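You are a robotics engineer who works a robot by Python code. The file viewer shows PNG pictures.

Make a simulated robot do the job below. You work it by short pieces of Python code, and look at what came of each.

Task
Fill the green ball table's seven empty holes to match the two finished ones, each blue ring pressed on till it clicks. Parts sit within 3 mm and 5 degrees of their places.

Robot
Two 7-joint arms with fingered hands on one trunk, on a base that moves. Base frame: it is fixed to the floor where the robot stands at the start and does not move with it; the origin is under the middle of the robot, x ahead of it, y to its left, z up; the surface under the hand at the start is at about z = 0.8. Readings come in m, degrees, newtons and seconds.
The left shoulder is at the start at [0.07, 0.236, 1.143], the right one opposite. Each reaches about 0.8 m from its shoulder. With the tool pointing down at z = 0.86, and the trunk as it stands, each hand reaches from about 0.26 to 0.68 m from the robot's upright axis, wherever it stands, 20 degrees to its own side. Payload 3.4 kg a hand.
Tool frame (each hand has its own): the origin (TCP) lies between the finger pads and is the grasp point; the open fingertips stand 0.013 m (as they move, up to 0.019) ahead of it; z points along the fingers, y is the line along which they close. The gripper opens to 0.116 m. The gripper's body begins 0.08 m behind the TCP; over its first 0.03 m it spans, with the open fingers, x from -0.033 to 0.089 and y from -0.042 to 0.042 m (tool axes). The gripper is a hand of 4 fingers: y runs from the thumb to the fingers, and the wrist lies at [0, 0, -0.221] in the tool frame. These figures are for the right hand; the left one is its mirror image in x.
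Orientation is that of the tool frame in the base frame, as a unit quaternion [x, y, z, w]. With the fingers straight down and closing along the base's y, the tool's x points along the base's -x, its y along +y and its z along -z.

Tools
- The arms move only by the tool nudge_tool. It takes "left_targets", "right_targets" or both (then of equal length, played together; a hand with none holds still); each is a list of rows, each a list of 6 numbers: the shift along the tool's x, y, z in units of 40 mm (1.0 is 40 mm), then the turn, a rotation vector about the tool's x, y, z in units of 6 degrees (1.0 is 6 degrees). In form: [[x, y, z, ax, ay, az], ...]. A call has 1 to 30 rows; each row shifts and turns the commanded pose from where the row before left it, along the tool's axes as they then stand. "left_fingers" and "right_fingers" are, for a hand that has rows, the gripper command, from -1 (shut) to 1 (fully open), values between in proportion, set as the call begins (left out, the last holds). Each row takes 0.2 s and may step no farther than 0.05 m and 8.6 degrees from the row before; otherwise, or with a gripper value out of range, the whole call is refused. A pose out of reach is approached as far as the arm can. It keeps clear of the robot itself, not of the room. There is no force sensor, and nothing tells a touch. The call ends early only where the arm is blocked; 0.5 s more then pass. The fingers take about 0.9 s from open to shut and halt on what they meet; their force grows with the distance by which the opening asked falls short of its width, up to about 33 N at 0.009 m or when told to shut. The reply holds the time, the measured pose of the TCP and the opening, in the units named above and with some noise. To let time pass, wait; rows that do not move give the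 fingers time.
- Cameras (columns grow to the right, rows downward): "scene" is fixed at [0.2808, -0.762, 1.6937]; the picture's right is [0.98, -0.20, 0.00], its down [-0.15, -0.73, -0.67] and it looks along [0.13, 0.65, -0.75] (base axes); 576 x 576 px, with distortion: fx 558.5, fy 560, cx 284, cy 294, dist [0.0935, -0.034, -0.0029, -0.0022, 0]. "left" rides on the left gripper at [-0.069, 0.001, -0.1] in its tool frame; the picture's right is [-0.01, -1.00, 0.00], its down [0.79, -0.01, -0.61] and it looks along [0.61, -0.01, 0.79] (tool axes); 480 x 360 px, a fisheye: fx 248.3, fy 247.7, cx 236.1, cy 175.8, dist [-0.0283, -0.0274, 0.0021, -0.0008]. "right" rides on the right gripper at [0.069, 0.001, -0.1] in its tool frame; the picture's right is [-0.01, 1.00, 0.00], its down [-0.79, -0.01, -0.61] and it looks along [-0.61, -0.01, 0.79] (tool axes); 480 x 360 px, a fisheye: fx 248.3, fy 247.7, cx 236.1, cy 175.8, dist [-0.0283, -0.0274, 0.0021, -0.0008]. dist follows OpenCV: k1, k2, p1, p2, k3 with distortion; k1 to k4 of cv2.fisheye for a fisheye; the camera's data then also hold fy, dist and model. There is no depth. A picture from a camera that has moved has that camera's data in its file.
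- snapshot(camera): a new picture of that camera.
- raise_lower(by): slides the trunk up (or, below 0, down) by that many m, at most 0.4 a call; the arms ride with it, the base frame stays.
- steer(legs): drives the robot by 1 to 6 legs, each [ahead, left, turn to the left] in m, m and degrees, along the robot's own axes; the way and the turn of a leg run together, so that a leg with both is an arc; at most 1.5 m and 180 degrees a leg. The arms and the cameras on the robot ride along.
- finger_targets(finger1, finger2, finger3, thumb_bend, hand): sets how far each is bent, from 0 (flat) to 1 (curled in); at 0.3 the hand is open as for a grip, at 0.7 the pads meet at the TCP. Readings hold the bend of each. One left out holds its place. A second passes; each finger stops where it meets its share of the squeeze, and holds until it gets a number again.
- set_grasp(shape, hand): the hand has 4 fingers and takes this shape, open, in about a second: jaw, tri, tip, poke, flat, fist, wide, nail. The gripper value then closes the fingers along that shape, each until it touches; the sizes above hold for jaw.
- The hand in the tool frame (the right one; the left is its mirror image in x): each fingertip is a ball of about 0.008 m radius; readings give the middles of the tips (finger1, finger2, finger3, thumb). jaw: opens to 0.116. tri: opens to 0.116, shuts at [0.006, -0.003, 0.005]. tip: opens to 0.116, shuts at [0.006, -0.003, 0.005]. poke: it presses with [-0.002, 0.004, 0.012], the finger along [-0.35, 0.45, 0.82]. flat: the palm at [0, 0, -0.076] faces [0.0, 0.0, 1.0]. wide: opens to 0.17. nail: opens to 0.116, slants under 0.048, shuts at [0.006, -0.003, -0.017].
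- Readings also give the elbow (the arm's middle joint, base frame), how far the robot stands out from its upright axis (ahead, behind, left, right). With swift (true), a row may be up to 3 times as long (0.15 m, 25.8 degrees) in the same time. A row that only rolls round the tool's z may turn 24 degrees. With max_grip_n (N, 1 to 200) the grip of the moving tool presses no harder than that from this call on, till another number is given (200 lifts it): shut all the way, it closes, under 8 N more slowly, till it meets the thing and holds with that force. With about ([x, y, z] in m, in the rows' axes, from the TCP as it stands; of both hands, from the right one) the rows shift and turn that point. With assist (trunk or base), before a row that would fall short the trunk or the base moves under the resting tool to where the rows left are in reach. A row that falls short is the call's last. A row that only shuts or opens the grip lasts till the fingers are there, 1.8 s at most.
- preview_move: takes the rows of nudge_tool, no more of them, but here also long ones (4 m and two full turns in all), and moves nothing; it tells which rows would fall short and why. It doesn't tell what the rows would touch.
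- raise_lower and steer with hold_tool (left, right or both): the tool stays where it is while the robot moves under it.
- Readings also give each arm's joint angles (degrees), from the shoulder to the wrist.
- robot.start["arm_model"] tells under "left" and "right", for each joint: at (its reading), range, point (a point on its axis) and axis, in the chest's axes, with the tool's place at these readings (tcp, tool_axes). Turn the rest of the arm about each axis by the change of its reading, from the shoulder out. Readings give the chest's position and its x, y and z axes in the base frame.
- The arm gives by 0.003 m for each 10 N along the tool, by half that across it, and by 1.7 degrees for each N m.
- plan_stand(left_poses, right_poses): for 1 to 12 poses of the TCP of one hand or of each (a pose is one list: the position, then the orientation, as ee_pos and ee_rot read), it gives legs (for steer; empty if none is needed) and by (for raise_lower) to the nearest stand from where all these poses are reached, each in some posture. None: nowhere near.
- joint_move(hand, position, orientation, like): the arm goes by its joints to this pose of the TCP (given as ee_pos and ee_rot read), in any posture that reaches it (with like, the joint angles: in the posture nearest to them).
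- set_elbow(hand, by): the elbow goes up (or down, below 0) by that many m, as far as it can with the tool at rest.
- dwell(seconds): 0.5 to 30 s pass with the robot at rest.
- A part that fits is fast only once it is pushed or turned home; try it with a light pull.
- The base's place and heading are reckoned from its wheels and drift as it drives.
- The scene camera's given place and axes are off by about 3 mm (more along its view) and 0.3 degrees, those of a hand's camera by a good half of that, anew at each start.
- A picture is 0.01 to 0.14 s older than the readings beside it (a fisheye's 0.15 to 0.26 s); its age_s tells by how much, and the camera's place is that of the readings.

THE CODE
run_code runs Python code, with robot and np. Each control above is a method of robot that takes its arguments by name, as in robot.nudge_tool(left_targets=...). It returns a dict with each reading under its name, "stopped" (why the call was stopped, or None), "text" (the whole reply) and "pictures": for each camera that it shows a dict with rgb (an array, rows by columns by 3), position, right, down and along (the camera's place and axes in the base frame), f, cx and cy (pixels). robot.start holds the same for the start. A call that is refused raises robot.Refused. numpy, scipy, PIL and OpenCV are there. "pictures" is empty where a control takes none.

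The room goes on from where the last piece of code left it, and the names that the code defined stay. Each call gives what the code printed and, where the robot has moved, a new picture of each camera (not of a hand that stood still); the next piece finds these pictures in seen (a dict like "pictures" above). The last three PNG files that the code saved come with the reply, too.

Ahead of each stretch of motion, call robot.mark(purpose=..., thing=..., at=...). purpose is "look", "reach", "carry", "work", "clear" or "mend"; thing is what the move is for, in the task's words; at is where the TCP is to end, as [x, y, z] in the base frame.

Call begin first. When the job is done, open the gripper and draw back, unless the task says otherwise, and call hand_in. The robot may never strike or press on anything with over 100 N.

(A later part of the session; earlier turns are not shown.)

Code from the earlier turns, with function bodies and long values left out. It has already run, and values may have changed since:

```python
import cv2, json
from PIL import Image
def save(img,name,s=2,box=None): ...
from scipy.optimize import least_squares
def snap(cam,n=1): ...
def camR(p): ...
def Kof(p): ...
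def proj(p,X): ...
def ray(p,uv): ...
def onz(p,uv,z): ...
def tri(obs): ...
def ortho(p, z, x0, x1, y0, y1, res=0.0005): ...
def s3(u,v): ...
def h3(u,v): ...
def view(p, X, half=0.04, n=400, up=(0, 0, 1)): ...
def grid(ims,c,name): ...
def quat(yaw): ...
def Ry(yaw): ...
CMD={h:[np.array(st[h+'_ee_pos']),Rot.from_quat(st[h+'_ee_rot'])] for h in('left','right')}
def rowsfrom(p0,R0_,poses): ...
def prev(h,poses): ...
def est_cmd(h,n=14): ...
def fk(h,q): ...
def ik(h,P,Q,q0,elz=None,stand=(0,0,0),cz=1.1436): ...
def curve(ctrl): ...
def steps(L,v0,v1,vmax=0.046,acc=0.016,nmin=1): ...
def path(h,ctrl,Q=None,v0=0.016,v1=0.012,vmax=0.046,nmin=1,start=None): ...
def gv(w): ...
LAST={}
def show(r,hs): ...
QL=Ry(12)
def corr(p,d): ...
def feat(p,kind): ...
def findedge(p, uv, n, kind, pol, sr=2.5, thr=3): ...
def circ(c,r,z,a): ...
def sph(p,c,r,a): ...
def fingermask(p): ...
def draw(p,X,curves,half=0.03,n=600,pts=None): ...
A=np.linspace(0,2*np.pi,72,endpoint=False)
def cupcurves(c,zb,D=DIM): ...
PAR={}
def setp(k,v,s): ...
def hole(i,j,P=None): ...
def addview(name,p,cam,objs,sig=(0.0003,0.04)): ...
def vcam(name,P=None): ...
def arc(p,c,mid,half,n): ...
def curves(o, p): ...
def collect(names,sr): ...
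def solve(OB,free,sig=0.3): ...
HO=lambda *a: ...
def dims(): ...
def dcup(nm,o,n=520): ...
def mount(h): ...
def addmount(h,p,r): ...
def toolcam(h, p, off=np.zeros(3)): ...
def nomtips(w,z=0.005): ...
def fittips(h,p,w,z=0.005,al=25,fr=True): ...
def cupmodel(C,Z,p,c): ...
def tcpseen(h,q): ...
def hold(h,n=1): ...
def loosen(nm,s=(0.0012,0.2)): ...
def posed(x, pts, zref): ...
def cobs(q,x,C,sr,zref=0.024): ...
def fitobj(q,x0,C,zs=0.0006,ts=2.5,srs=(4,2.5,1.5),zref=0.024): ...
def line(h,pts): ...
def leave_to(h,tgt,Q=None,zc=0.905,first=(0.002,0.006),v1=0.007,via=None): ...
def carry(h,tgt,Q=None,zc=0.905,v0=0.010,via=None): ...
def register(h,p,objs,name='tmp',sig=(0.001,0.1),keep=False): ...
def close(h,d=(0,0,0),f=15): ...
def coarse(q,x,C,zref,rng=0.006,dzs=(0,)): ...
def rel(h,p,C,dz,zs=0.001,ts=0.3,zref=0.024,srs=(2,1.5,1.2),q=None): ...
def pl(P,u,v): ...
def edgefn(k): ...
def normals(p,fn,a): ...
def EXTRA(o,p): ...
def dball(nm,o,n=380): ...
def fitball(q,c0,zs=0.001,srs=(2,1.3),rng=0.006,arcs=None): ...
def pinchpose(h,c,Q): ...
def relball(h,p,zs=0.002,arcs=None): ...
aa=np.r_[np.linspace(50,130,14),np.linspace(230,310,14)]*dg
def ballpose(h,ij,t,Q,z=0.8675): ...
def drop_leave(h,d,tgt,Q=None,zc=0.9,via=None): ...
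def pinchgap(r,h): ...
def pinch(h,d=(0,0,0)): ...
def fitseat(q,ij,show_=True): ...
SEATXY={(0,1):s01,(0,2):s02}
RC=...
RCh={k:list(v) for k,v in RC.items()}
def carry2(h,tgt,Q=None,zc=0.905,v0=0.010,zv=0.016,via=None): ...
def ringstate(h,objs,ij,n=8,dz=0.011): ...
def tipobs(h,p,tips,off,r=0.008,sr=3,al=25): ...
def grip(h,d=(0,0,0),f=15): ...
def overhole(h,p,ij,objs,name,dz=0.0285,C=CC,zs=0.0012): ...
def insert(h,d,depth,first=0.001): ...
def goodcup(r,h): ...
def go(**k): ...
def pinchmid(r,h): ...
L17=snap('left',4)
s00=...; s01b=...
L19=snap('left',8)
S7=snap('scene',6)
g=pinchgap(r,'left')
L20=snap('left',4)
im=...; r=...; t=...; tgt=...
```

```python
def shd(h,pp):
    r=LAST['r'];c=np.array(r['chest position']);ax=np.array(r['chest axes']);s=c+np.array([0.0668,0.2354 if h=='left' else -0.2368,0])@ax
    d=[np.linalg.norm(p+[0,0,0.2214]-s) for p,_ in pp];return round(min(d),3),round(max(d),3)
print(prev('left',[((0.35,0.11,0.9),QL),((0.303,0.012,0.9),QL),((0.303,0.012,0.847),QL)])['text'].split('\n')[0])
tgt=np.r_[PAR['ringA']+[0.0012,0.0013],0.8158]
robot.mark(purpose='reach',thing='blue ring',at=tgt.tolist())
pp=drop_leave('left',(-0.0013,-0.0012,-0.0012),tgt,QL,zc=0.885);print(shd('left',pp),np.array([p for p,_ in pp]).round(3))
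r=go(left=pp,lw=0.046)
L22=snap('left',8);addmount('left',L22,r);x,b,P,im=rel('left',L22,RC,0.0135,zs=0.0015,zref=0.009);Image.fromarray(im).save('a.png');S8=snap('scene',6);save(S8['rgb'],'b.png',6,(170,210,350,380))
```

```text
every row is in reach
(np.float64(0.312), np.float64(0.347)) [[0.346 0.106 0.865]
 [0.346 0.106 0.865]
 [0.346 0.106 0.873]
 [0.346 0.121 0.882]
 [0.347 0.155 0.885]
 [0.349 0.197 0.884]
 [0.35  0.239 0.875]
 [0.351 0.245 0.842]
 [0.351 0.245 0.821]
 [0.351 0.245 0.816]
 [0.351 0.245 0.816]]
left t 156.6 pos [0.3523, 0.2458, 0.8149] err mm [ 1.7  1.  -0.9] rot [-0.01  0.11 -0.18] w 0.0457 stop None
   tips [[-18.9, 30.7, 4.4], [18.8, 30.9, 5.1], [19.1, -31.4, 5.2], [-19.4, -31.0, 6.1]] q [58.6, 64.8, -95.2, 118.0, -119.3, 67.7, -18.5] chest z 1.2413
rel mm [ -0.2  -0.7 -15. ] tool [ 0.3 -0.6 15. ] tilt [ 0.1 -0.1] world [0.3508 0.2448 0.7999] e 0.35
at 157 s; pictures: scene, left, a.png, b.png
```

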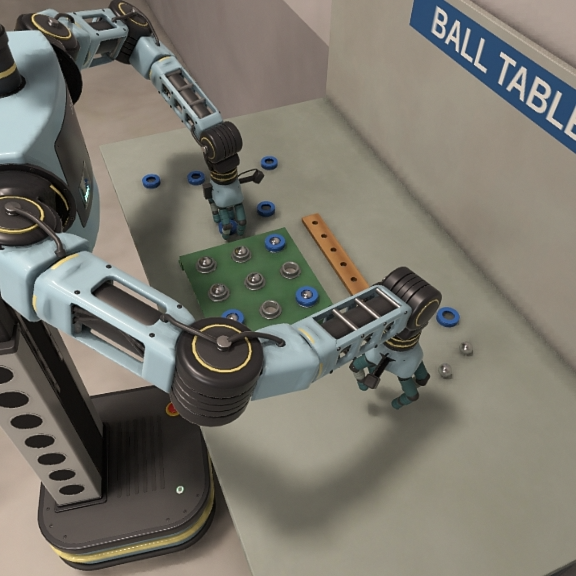

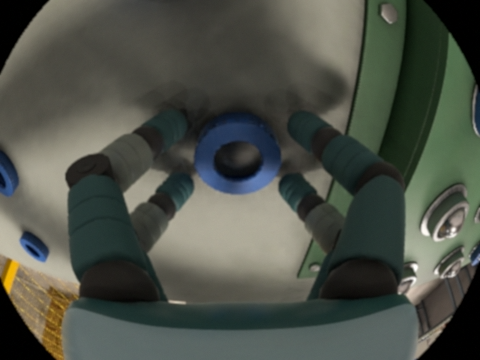

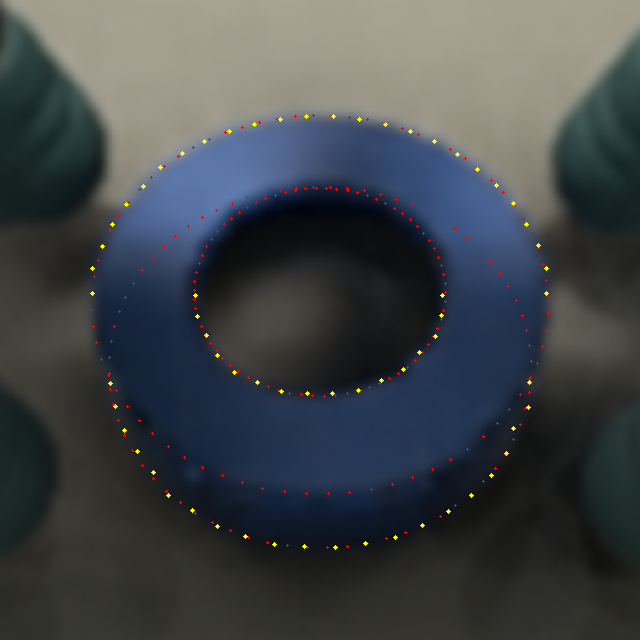

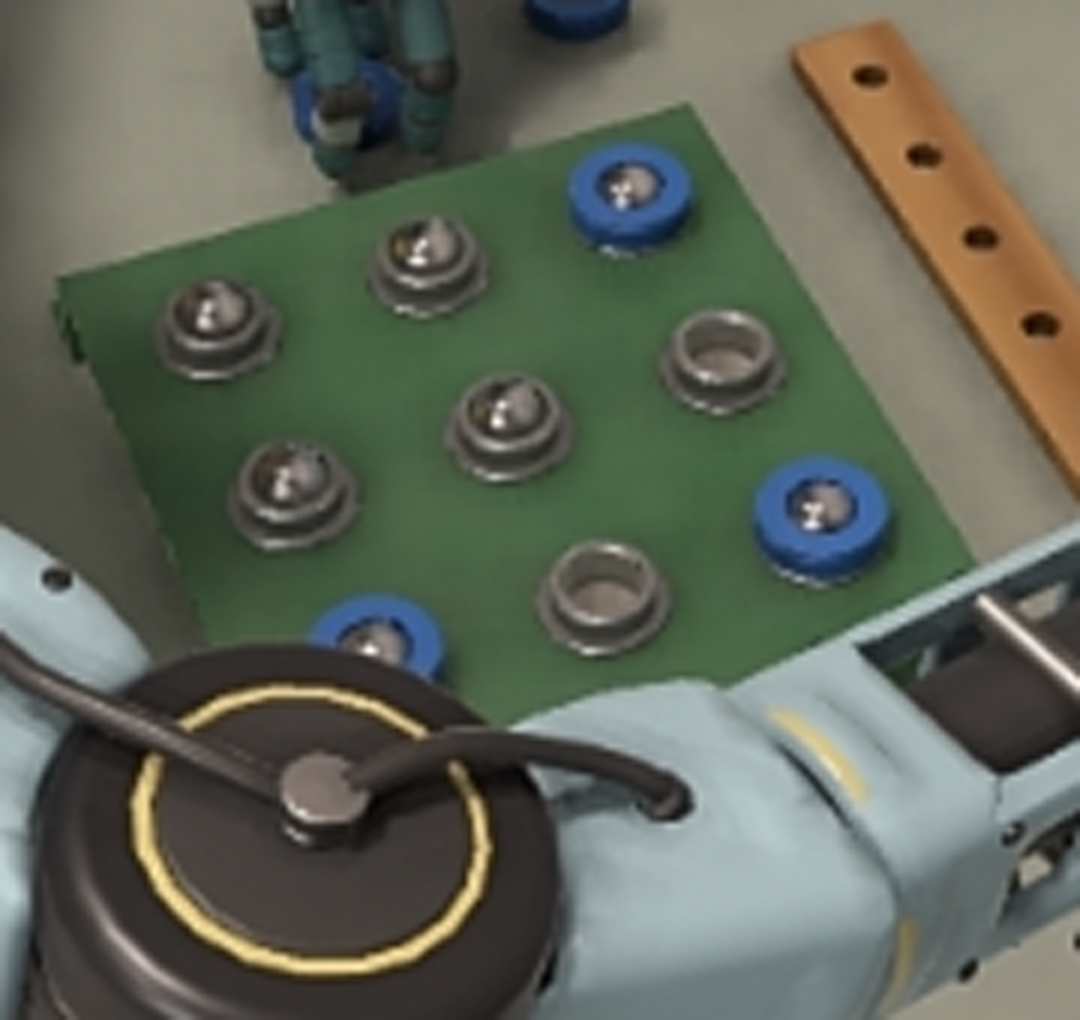

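```python
RL={'top':[0.0216,0.0122,180,92,26,'blue',-1],'ap':[0.01195,0.0122,0,85,16,'blue',1],'bot':[0.0216,0.0003,0,80,22,'blue',-1]}
RLh={k:list(v) for k,v in RL.items()};RLh['bot'][3]=35;RLh['bot'][4]=12
x,b,P,im=rel('left',L22,RL,0.0135,zs=0.0015,zref=0.009)
def goodring(r,h):
    t=np.abs(np.array(r[h+'_fingertips'])[:,1]);return 0.0165<t.mean()<0.0215 and t.min()>0.014
def gripring(h,d=(0,0,0)):
    r=close(h,d,20);t=np.abs(np.array(r[h+'_fingertips'])[:,1])
    for i in range(2):
        if t.mean()<0.0208: break
        r=robot.dwell(seconds=0.5);show(r,[h]);t=np.abs(np.array(r[h+'_fingertips'])[:,1])
    return r
def overcup(h,p,ij,objs,sxy,dz=0.012):
    C=RLh if h=='left' else RCh
    q=register(h,p,objs);x,b,P,im=rel(h,p,C,dz,zs=0.001,ts=3,zref=0.009,q=q);d=sxy-b[:2];print('corr',(d*1000).round(2),'bottom over plate',round((b[2]-PAR['zp'][0])*1000,1),'off',CMD[h][0]-P)
    im2=np.clip(draw(q,np.r_[sxy,0.858],cupcurves(sxy,PAR['zp'][0]-0.0166,dims())[:2],half=0.032,n=640)*1.8,0,255).astype(np.uint8);grid([im,im2],2,'a.png');return d,b[2]-PAR['zp'][0],q
r=gripring('left')
if goodring(r,'left'):
    sxy=(SEATXY[(0,1)]+s01b)/2;tgt=np.r_[sxy+[0.0008,0.0022],0.8712]
    robot.mark(purpose='carry',thing='blue ring',at=[*map(float,tgt[:2]),0.8575])
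    pp=carry2('left',tgt,QL,zc=0.903);print(np.array([p for p,_ in pp]).round(3))
    r=go(left=pp);L23=snap('left',8);addmount('left',L23,r);save(L23['rgb'],'b.png',3)
```

```text
rel mm [  0.6  -0.5 -13.8] tool [-0.5 -0.6 13.8] tilt [ 0.1 -0.1] world [0.3516 0.245  0.8011] e 0.33
left t 158.1 pos [0.3524, 0.2457, 0.8149] err mm [ 1.8  0.9 -0.9] rot [-0.11 -0.01 -0.18] w 0.0241 stop None
   tips [[-18.7, 16.8, 4.3], [19.3, 20.7, 5.4], [18.3, -20.7, 3.9], [-18.6, -16.6, 3.2]] q [58.6, 64.9, -95.2, 118.1, -119.4, 67.6, -18.4] chest z 1.2412
[[0.351 0.244 0.825]
 [0.349 0.238 0.849]
 [0.344 0.212 0.878]
 [0.336 0.172 0.894]
 [0.327 0.129 0.899]
 [0.318 0.087 0.901]
 [0.309 0.044 0.902]
 [0.303 0.011 0.896]
 [0.303 0.011 0.876]
 [0.303 0.011 0.871]
 [0.303 0.011 0.871]
 [0.303 0.011 0.871]]
left t 160.7 pos [0.3033, 0.0111, 0.8714] err mm [ 0.7 -0.2  0.2] rot [-0.    0.   -0.18] w 0.0224 stop None
   tips [[-18.8, 14.7, 3.2], [18.7, 19.5, 3.9], [19.1, -21.4, 4.2], [-19.9, -14.9, 4.1]] q [63.5, 22.8, -95.3, 116.5, -118.9, 87.4, 17.3] chest z 1.2426
at 161 s; pictures: scene, left, b.png
```

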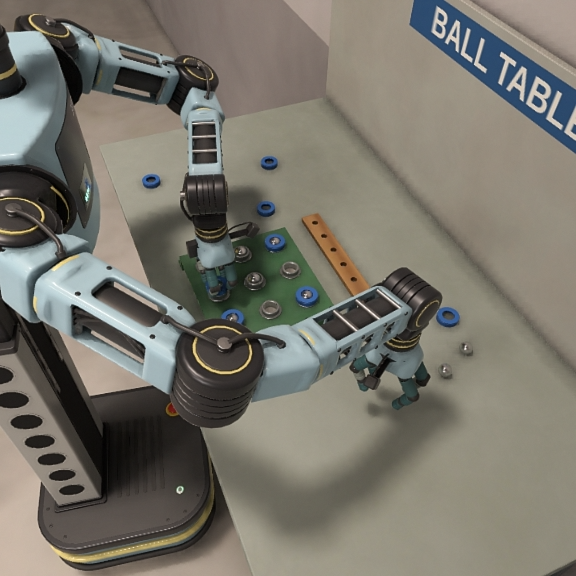

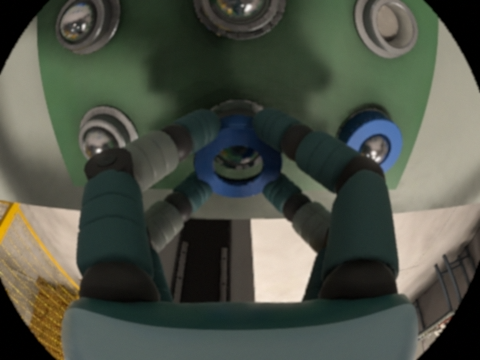

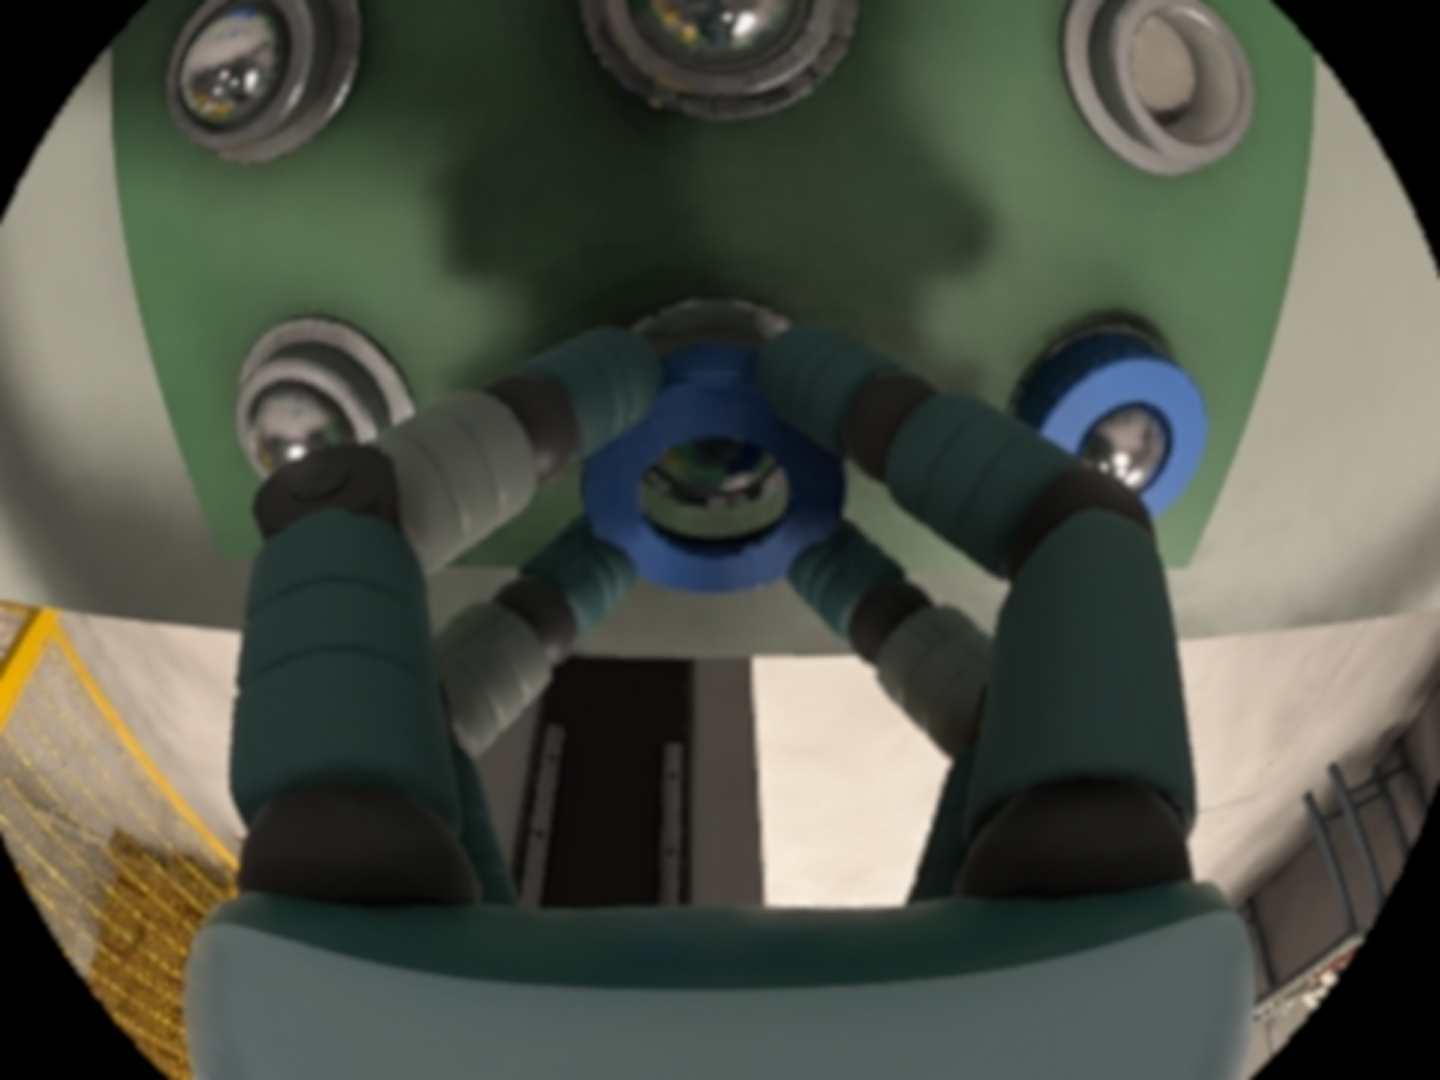

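```python
setp('s00',SEATXY[(0,0)]-hole(0,0),0.0003)
O01=[('edge',3,-0.115,0.0),('edge',2,-0.115,0.0),('edge',0,0.03,0.05),('edge',0,-0.05,-0.03),('edge',0,0.125,0.133),('edge',0,-0.133,-0.125),('done',0,2),('seat',1,2),('seat',1,1),('seat',1,0),('seat',0,0)]
d,bz,q=overcup('left',L23,(0,1),O01,sxy)
C={'fl':[PAR['rf'][0],0.0181,0,33,16,'red',-1]}
x,b,im,e=fitobj(q,np.r_[sxy,PAR['zp'][0]-0.0166,0,0],C,0.0001,0.1,(2.5,1.5));print('flange here',(x[:2]-sxy)*1000,e)
```

```text
reg [-0.4  1.5 -0.3 -1.4  0.9  0.9] [0.2 0.2 0.1 1.3 1.1 0.9] 0.27
rel mm [ -0.1  -0.8 -11.5] tool [ 0.2 -0.8 11.5] tilt [ 1.2 -1.4] world [0.3013 0.0093 0.8613] e 0.36
corr [ 0.34 -0.46] bottom over plate 20.9 off [ 0.0013  0.0011 -0.0017]
flange here [0.0108 0.2963] 0.2472251675007453
at 161 s; pictures: a.png
```

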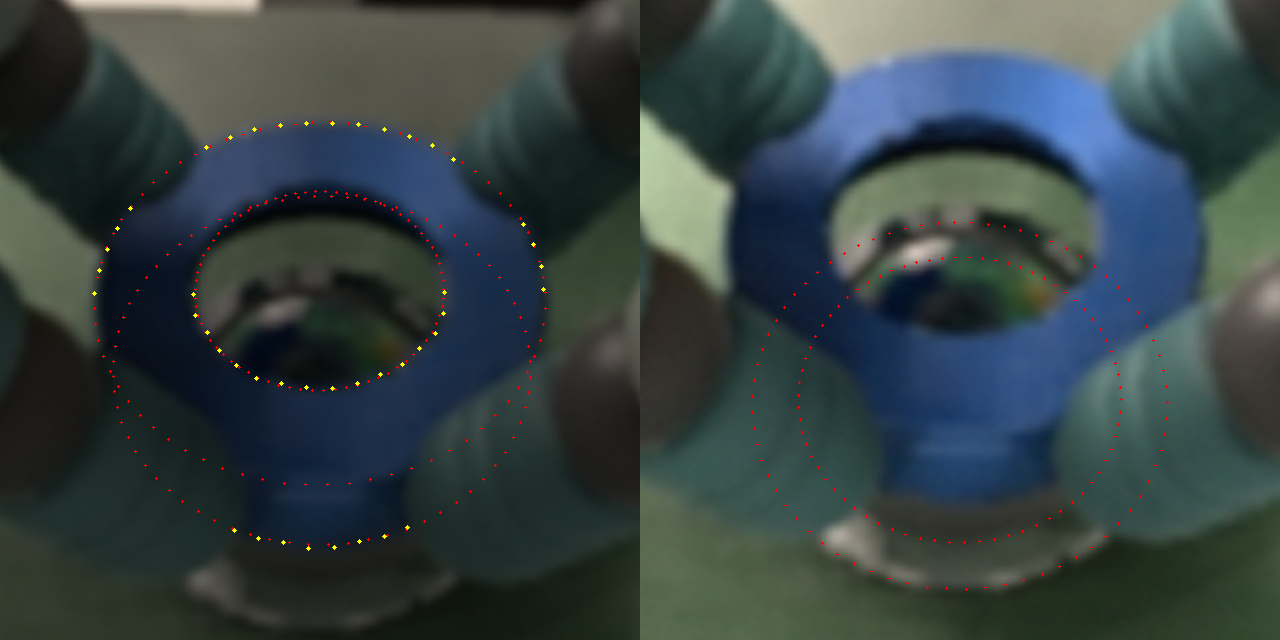

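```python
S9=snap('scene',12);qs=corr(S9,PAR['scene'])
x,b,P,im=rel('left',L23,RLh,0.012,zs=0.001,ts=3,zref=0.009,q=q)
ims=[]
for dz in(0,0.0028):
    y=x.copy();v=(x[:3]-q['position']);y[:3]+=v/-v[2]*dz;print(y[:3])
    ims.append(np.clip(draw(qs,np.r_[sxy,0.86],[posed(y,circ((0,0),RLh[k][0],RLh[k][1],A),0.009) for k in RLh]+cupcurves(sxy,PAR['zp'][0]-0.0166,dims())[:1],half=0.04,n=600)*1.5,0,255).astype(np.uint8))
ims.append(np.clip(view(qs,np.r_[sxy,0.86],0.04,600)[0]*1.5,0,255).astype(np.uint8))
grid(ims,3,'a.png')
```

```text
rel mm [ -0.1  -0.8 -11.5] tool [ 0.2 -0.8 11.5] tilt [ 1.2 -1.4] world [0.3013 0.0093 0.8613] e 0.36
[0.3013 0.0093 0.8613]
[0.2996 0.0089 0.8585]
at 161 s; pictures: a.png
```

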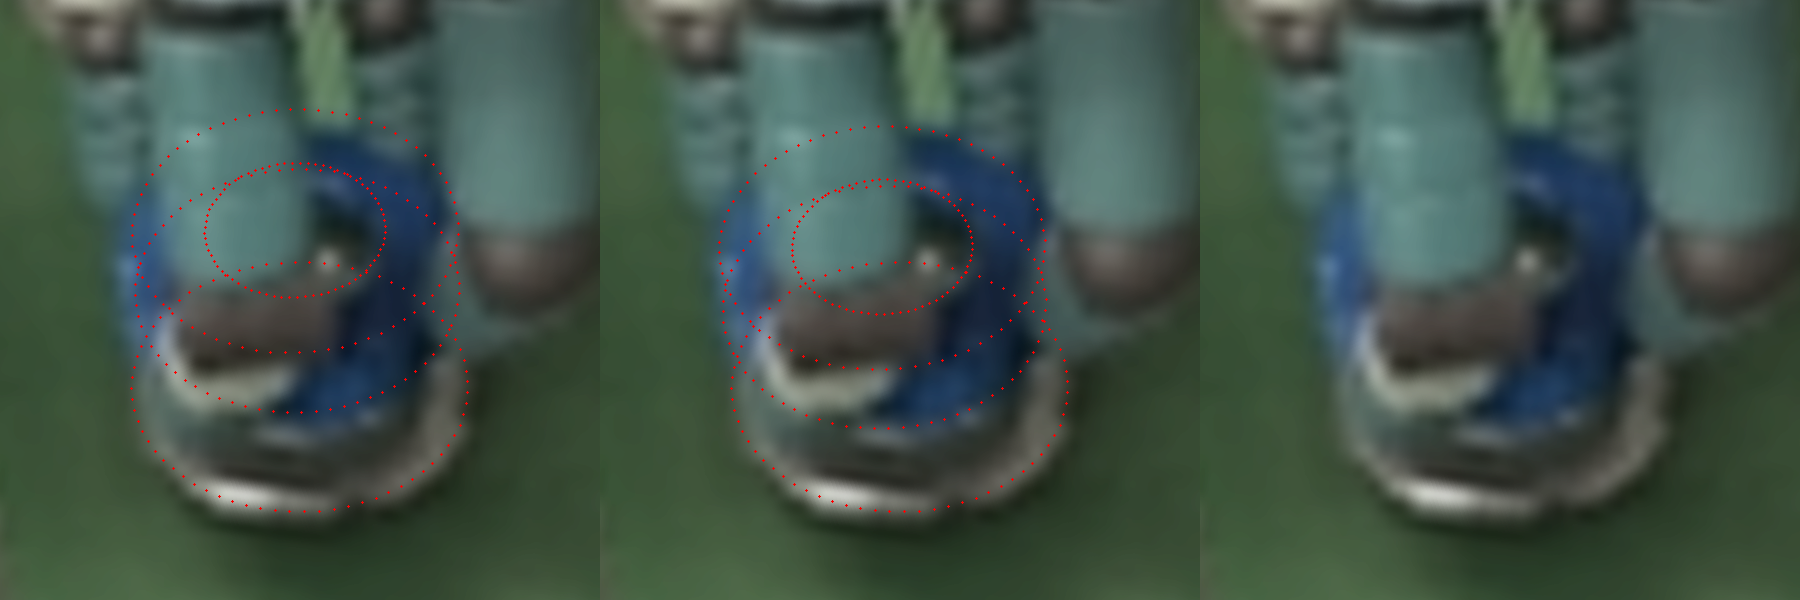

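```python
def tipcenter(r,h):
    t=np.array(r[h+'_fingertips'])[:,:2];o=least_squares(lambda v:np.hypot(t[:,0]-v[0],t[:,1]-v[1])-v[2],[0,0,0.027]);return o.x
print(tipcenter(LAST['r'],'left')*1000)
def press(h,d,bz,over=0.009):
    # bz: the ring's lower edge over the plate
    p0=CMD[h][0].copy();d=np.r_[d[:2],0];D=bz-0.0046
    zs=[0.001,0.004,0.008,D-0.002,D+0.001,D+0.004,D+0.007,D+over,D+over]
    r=go(**{h:line(h,[p0+d-[0,0,z] for z in zs])});return r,p0[2]-D
def pull(h,zseat,up=0.0045):
    p=CMD[h][0];return go(**{h:line(h,[np.r_[p[:2],z] for z in(zseat-0.003,zseat+0.001,zseat+up,zseat+up,zseat+up)])})
def cmpviews(ps,name='a.png'):
    grid([np.clip(cv2.resize(p['rgb'][85:215,170:305][::-1,::-1],None,fx=4.5,fy=4.5,interpolation=cv2.INTER_CUBIC)*1.7,0,255).astype(np.uint8) for p in ps],len(ps),name)
robot.mark(purpose='work',thing='blue ring',at=[*map(float,sxy),0.857])
r,zs=press('left',[0.0020,0.0001],0.0181);La=snap('left',6)
r=pull('left',zs);Lb=snap('left',6);cmpviews([L23,La,Lb])
for p in(La,Lb):
    qq=register('left',p,O01);print(tcpseen('left',qq)[0])
```

```text
[ 2.3656 -1.0413 26.3004]
left t 162.7 pos [0.3051, 0.011, 0.8576] err mm [ 0.5 -0.4  8.9] rot [ 0.03  0.81 -0.29] w 0.0239 stop None
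   tips [[-19.4, 12.6, 1.7], [19.9, 18.7, 3.8], [19.2, -23.1, 3.9], [-20.8, -14.9, 3.0]] q [62.4, 22.6, -96.1, 113.8, -119.4, 85.7, 15.4] chest z 1.242
left t 164.1 pos [0.3056, 0.0119, 0.8619] err mm [ 1.   0.5 -0.3] rot [-0.    0.   -0.18] w 0.0228 stop None
   tips [[-19.6, 14.2, 3.9], [19.0, 20.3, 4.1], [19.2, -23.1, 3.9], [-19.9, -14.2, 2.1]] q [62.7, 22.7, -96.1, 115.0, -120.0, 86.2, 16.5] chest z 1.2412
reg [-0.5  1.6 -0.1 -1.5  1.5  1.8] [0.2 0.2 0.1 1.2 1.  0.7] 0.28
[0.3035 0.0106 0.8581]
reg [ 0.   1.2  0.3 -2.   0.4  1.4] [0.2 0.2 0.1 1.2 1.  0.7] 0.29
[0.3031 0.01   0.861 ]
at 164 s; pictures: scene, left, a.png
```

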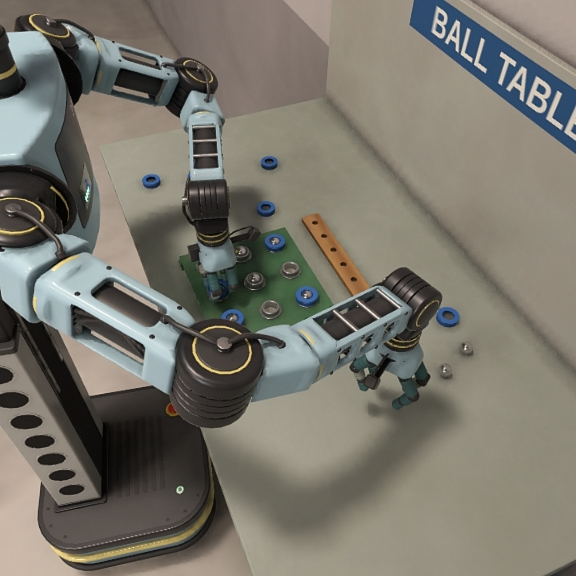

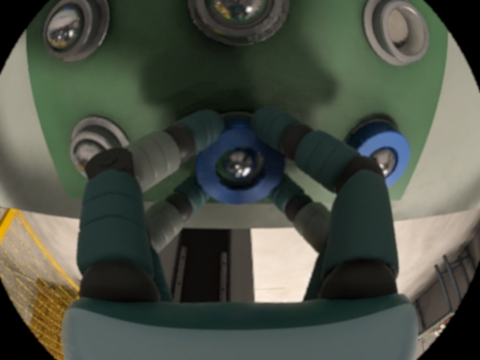

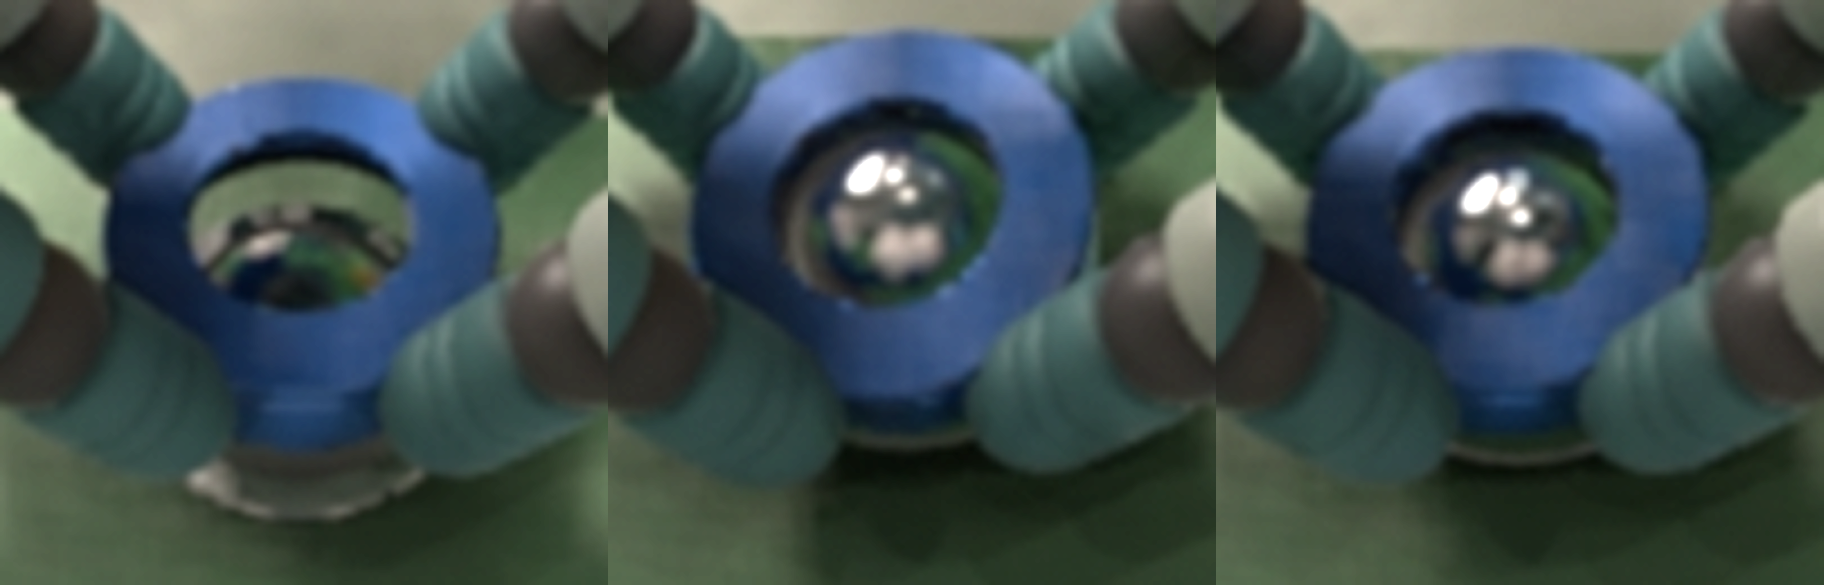

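```python
import inspect
Lc=snap('left',8);Sc=snap('scene',8)
print(Lc['r']['text'][:1500])
save(Lc['rgb'],'b.png',2)
qs=corr(Sc,PAR['scene'])
ims=[np.clip(view(qs,np.r_[hole(*ij),0.855],0.04,640)[0]*1.4,0,255).astype(np.uint8) for ij in[(0,1),(0,2)]]
grid(ims,2,'c.png')
cmpviews([L23,La,Lc],'a.png')
```

```text
taken
at 164 s; pictures: b.png, c.png, a.png
```

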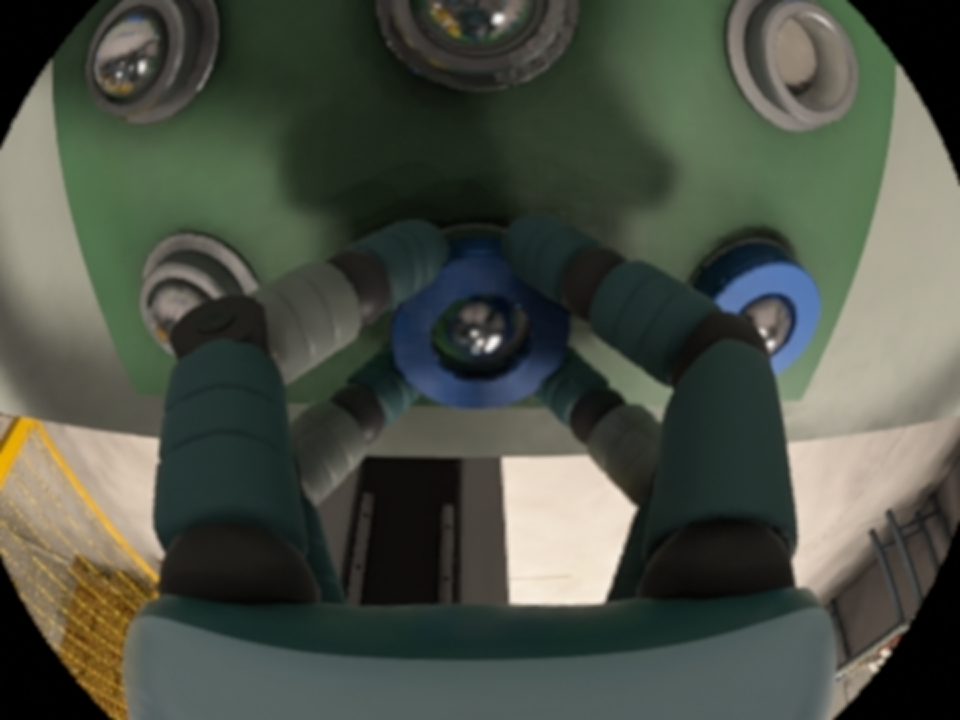

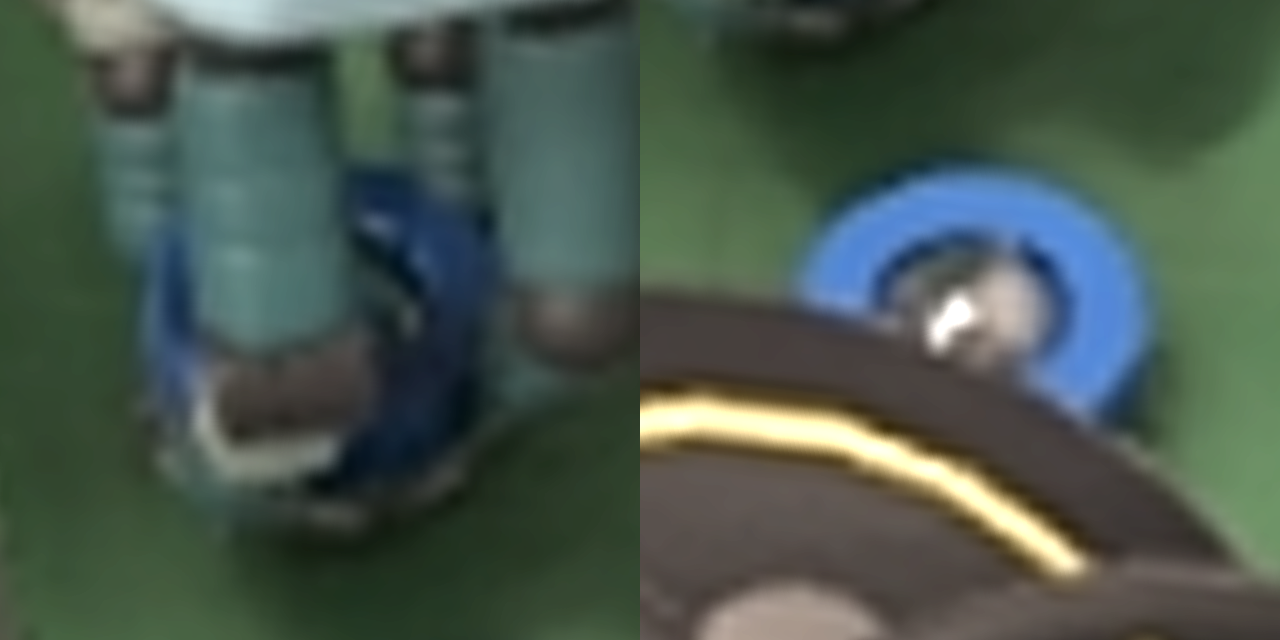

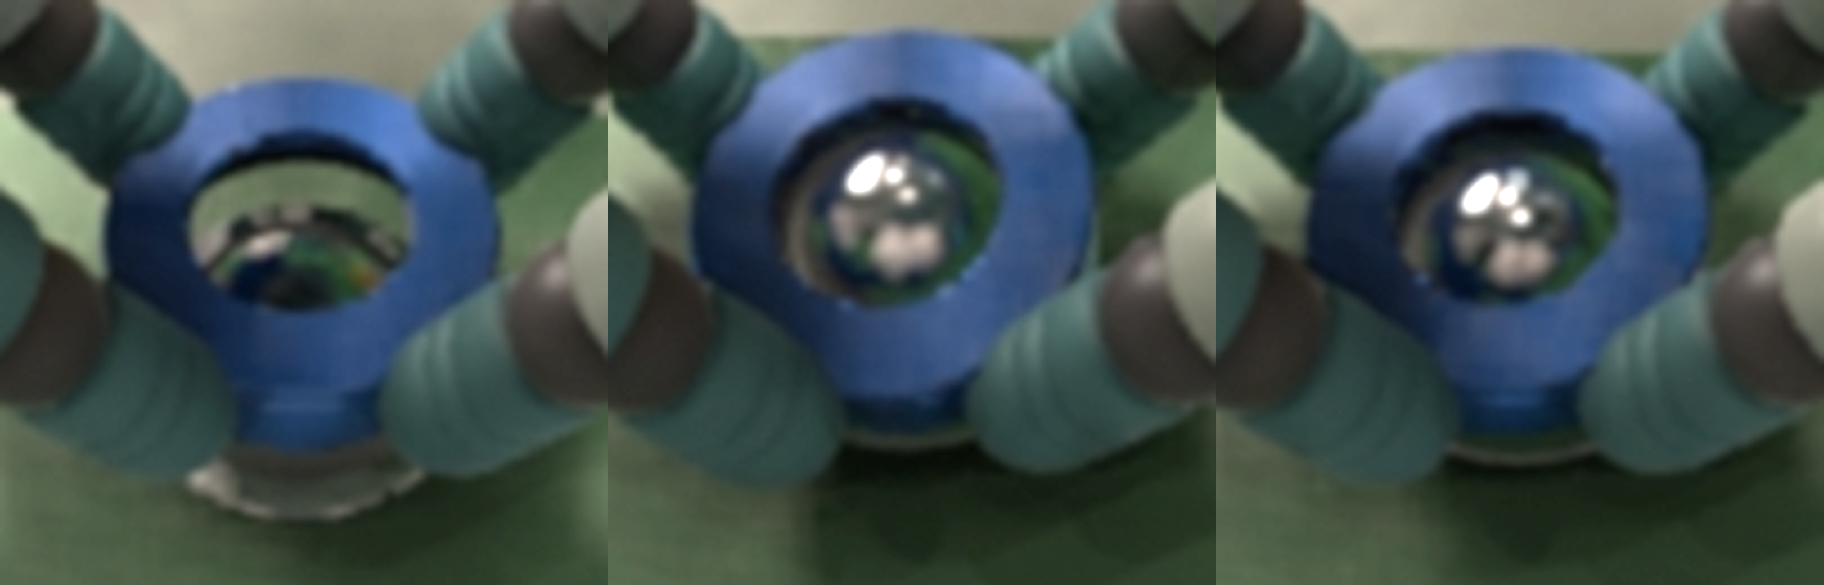

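```python
RT={'top':[0.0216,0.0122,180,95,30,'blue',-1],'ap':[0.01195,0.0122,0,110,24,'blue',1],'bot':[0.0216,0.0003,0,22,6,'blue',-1]}
def fittilt(h,p,objs,C=RT,dz=0.012):
    q=register(h,p,objs);P,Q=tcpseen(h,q);best=None
    for tx in(-6,0,6):
      for ty in(0,6,12,18):
        x0=np.r_[P[:2],P[2]-dz,np.radians(tx),np.radians(ty)];x0[:3]+=coarse(q,x0,C,0.009,dzs=(-0.002,0,0.002))
        x,b,im,e=fitobj(q,x0,C,0.004,20,(2.5,2,1.5,1.2),0.009)
        n=sum(len(v[0]) for v in cobs(q,x,C,1.2,0.009).values())
        if best is None or e-0.01*n<best[0]: best=(e-0.01*n,x,b,im,e,n)
    _,x,b,im,e,n=best
    top=posed(x,np.array([[0,0,0.0122]]),0.009)[0]
    print('tcp',P,'x',x[:3],'tilt',np.degrees(x[3:]).round(1),'bot',b,'top',top,'e',round(e,2),n,'top-cup',((top[:2]-sxy)*1000).round(1),'bot-cup',((b[:2]-sxy)*1000).round(1),'bot over plate',round((b[2]-PAR['zp'][0])*1000,1))
    return q,x,im
res=[fittilt('left',p,O01) for p in(L23,La,Lc)]
grid([r[2] for r in res],3,'a.png')
print(sxy)
```

```text
reg [-0.4  1.5 -0.3 -1.4  0.9  0.9] [0.2 0.2 0.1 1.3 1.1 0.9] 0.27
tcp [0.3014 0.0102 0.8729] x [0.3014 0.0093 0.8616] tilt [ 1.4 -1.6] bot [0.3017 0.0096 0.8616] top [0.3013 0.0093 0.8738] e 0.27 53 top-cup [-0.5  0.2] bot-cup [-0.2  0.5] bot over plate 21.2
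reg [-0.5  1.6 -0.1 -1.5  1.5  1.8] [0.2 0.2 0.1 1.2 1.  0.7] 0.28
tcp [0.3035 0.0106 0.8581] x [0.3045 0.0081 0.8523] tilt [ 7.7 11.3] bot [0.3028 0.0093 0.8525] top [0.3052 0.0077 0.8644] e 0.27 58 top-cup [ 3.3 -1.3] bot-cup [1.  0.3] bot over plate 12.2
reg [-0.1  1.2  0.3 -1.3  0.9  1.7] [0.2 0.2 0.1 1.3 1.  0.8] 0.34
tcp [0.3031 0.0101 0.861 ] x [0.3032 0.0084 0.8529] tilt [3.6 5.6] bot [0.3023 0.0089 0.8529] top [0.3035 0.0082 0.8651] e 0.26 56 top-cup [ 1.7 -0.9] bot-cup [ 0.5 -0.1] bot over plate 12.6
[0.3018 0.0091]
at 164 s; pictures: a.png
```

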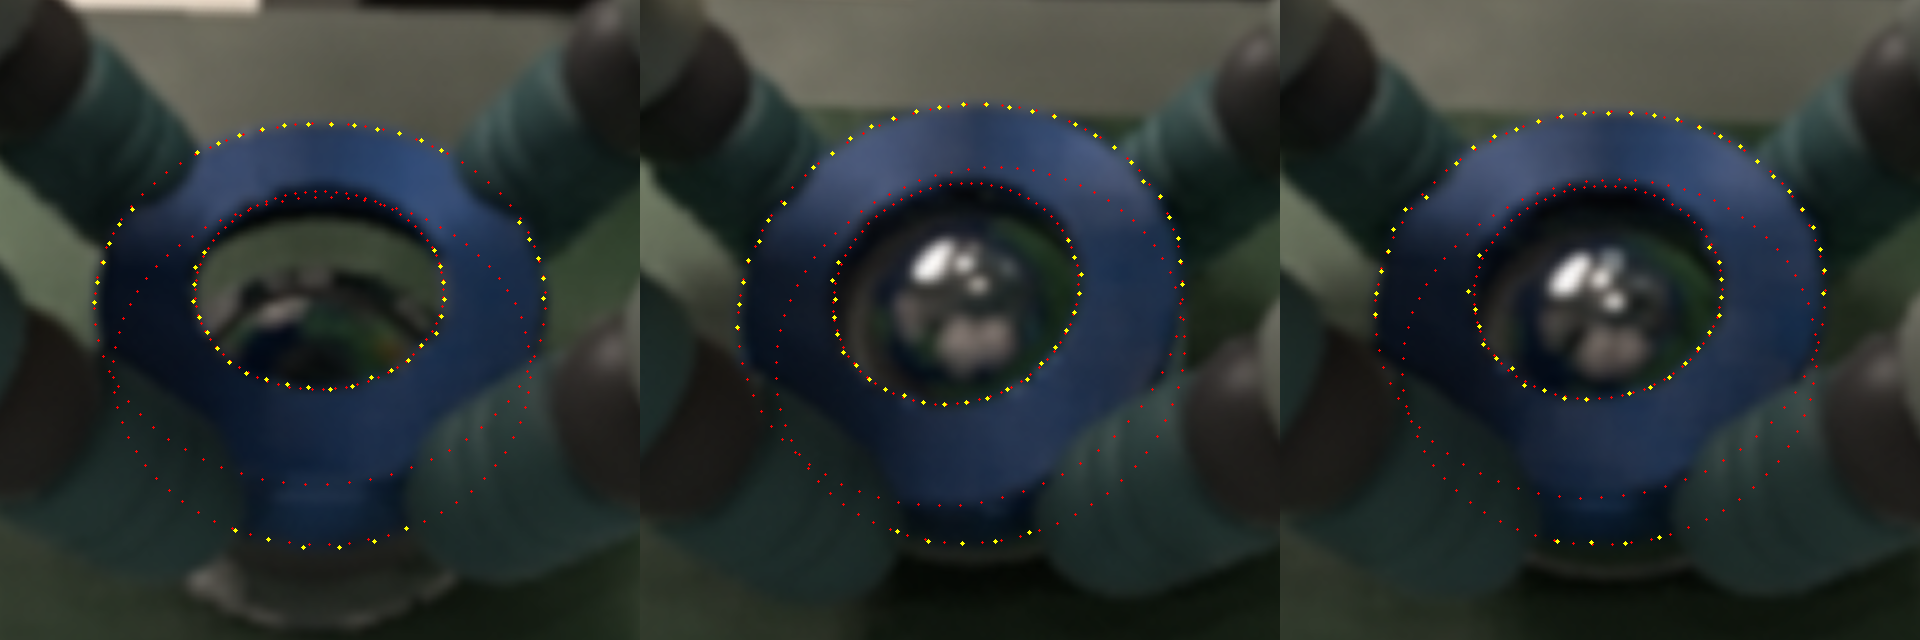

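```python
p=CMD['left'][0].copy();t=p+[-0.0015,0.0008,0.0008]
robot.mark(purpose='mend',thing='blue ring',at=[float(v) for v in t])
r=go(left=line('left',[p+[-0.0007,0.0004,0.0008],t,t,t]))
Ld=snap('left',8);q,x,im=fittilt('left',Ld,O01)
im2=np.clip(draw(q,np.r_[sxy,0.858],cupcurves(sxy,PAR['zp'][0]-0.0166,dims())[:2],half=0.032,n=640)*1.8,0,255).astype(np.uint8);grid([im,im2],2,'a.png')
print(tipcenter(r,'left'))
```

```text
left t 165.2 pos [0.3036, 0.013, 0.8611] err mm [ 0.5  0.8 -1.9] rot [-0.    0.   -0.18] w 0.0228 stop None
   tips [[-19.6, 14.2, 3.9], [19.0, 20.3, 4.1], [19.2, -23.1, 3.9], [-19.9, -14.2, 2.1]] q [62.7, 22.8, -96.1, 115.5, -120.1, 86.3, 16.9] chest z 1.2413
reg [-0.1  1.4  1.3 -2.   1.3  1.1] [0.2 0.2 0.1 1.2 1.  0.6] 0.25
tcp [0.3021 0.0104 0.8626] x [0.3021 0.0086 0.8542] tilt [3.6 6. ] bot [0.3011 0.0092 0.8543] top [0.3024 0.0084 0.8664] e 0.34 53 top-cup [ 0.6 -0.7] bot-cup [-0.7  0.1] bot over plate 13.9
[ 0.0031 -0.0011  0.0269]
at 165 s; pictures: scene, a.png
```

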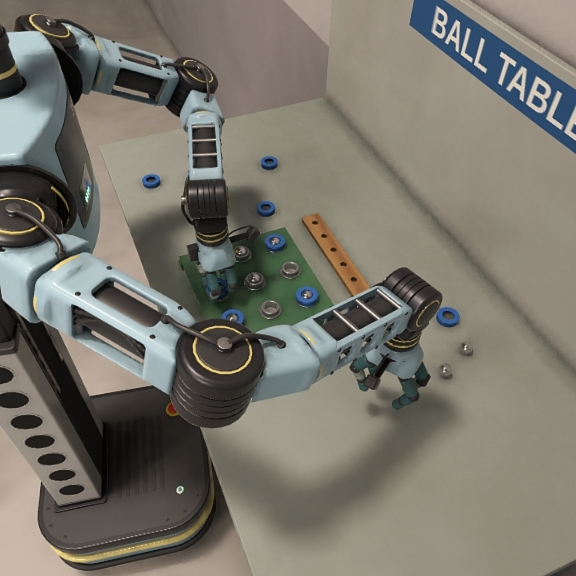

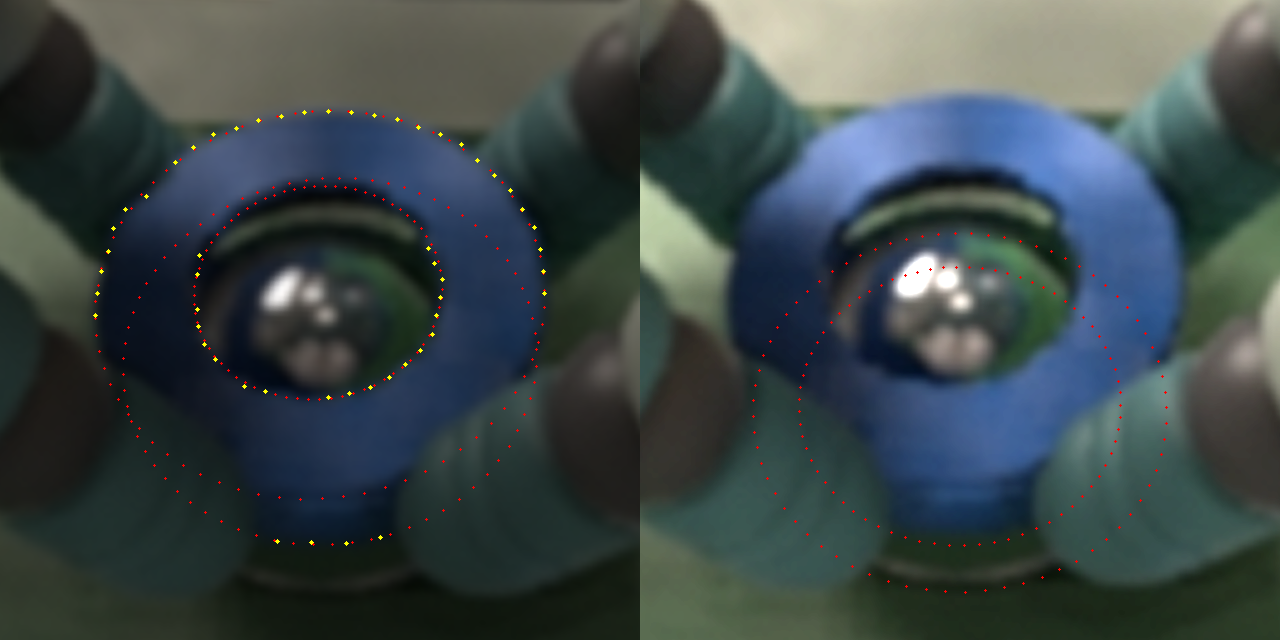

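```python
p=CMD['left'][0].copy();t=p+[0.0002,0.0002,-0.0048]
robot.mark(purpose='mend',thing='blue ring',at=[float(v) for v in t])
r=go(left=line('left',[p+[0.0001,0.0001,-0.0015],p+[0.0002,0.0002,-0.0035],t,t,t]))
Le=snap('left',8);q,x,im=fittilt('left',Le,O01)
im2=np.clip(draw(q,np.r_[sxy,0.858],cupcurves(sxy,PAR['zp'][0]-0.0166,dims())[:2],half=0.032,n=640)*1.8,0,255).astype(np.uint8);grid([im,im2],2,'a.png')
```

```text
left t 166.2 pos [0.3036, 0.012, 0.8581] err mm [ 0.3 -0.4 -0.1] rot [-0.    0.   -0.18] w 0.0228 stop None
   tips [[-19.6, 14.2, 3.9], [19.0, 20.3, 4.1], [19.2, -23.1, 3.9], [-19.9, -14.2, 2.1]] q [62.4, 22.8, -96.5, 115.0, -120.5, 85.8, 16.6] chest z 1.2413
reg [ 0.8  1.4  0.4 -2.1  1.6  1. ] [0.2 0.2 0.1 1.1 1.  0.6] 0.2
tcp [0.3019 0.0104 0.8581] x [0.3018 0.0086 0.8498] tilt [3.1 6.2] bot [0.3008 0.0091 0.8499] top [0.3022 0.0084 0.862 ] e 0.38 53 top-cup [ 0.3 -0.6] bot-cup [-1.  0.] bot over plate 9.5
at 166 s; pictures: scene, left, a.png
```

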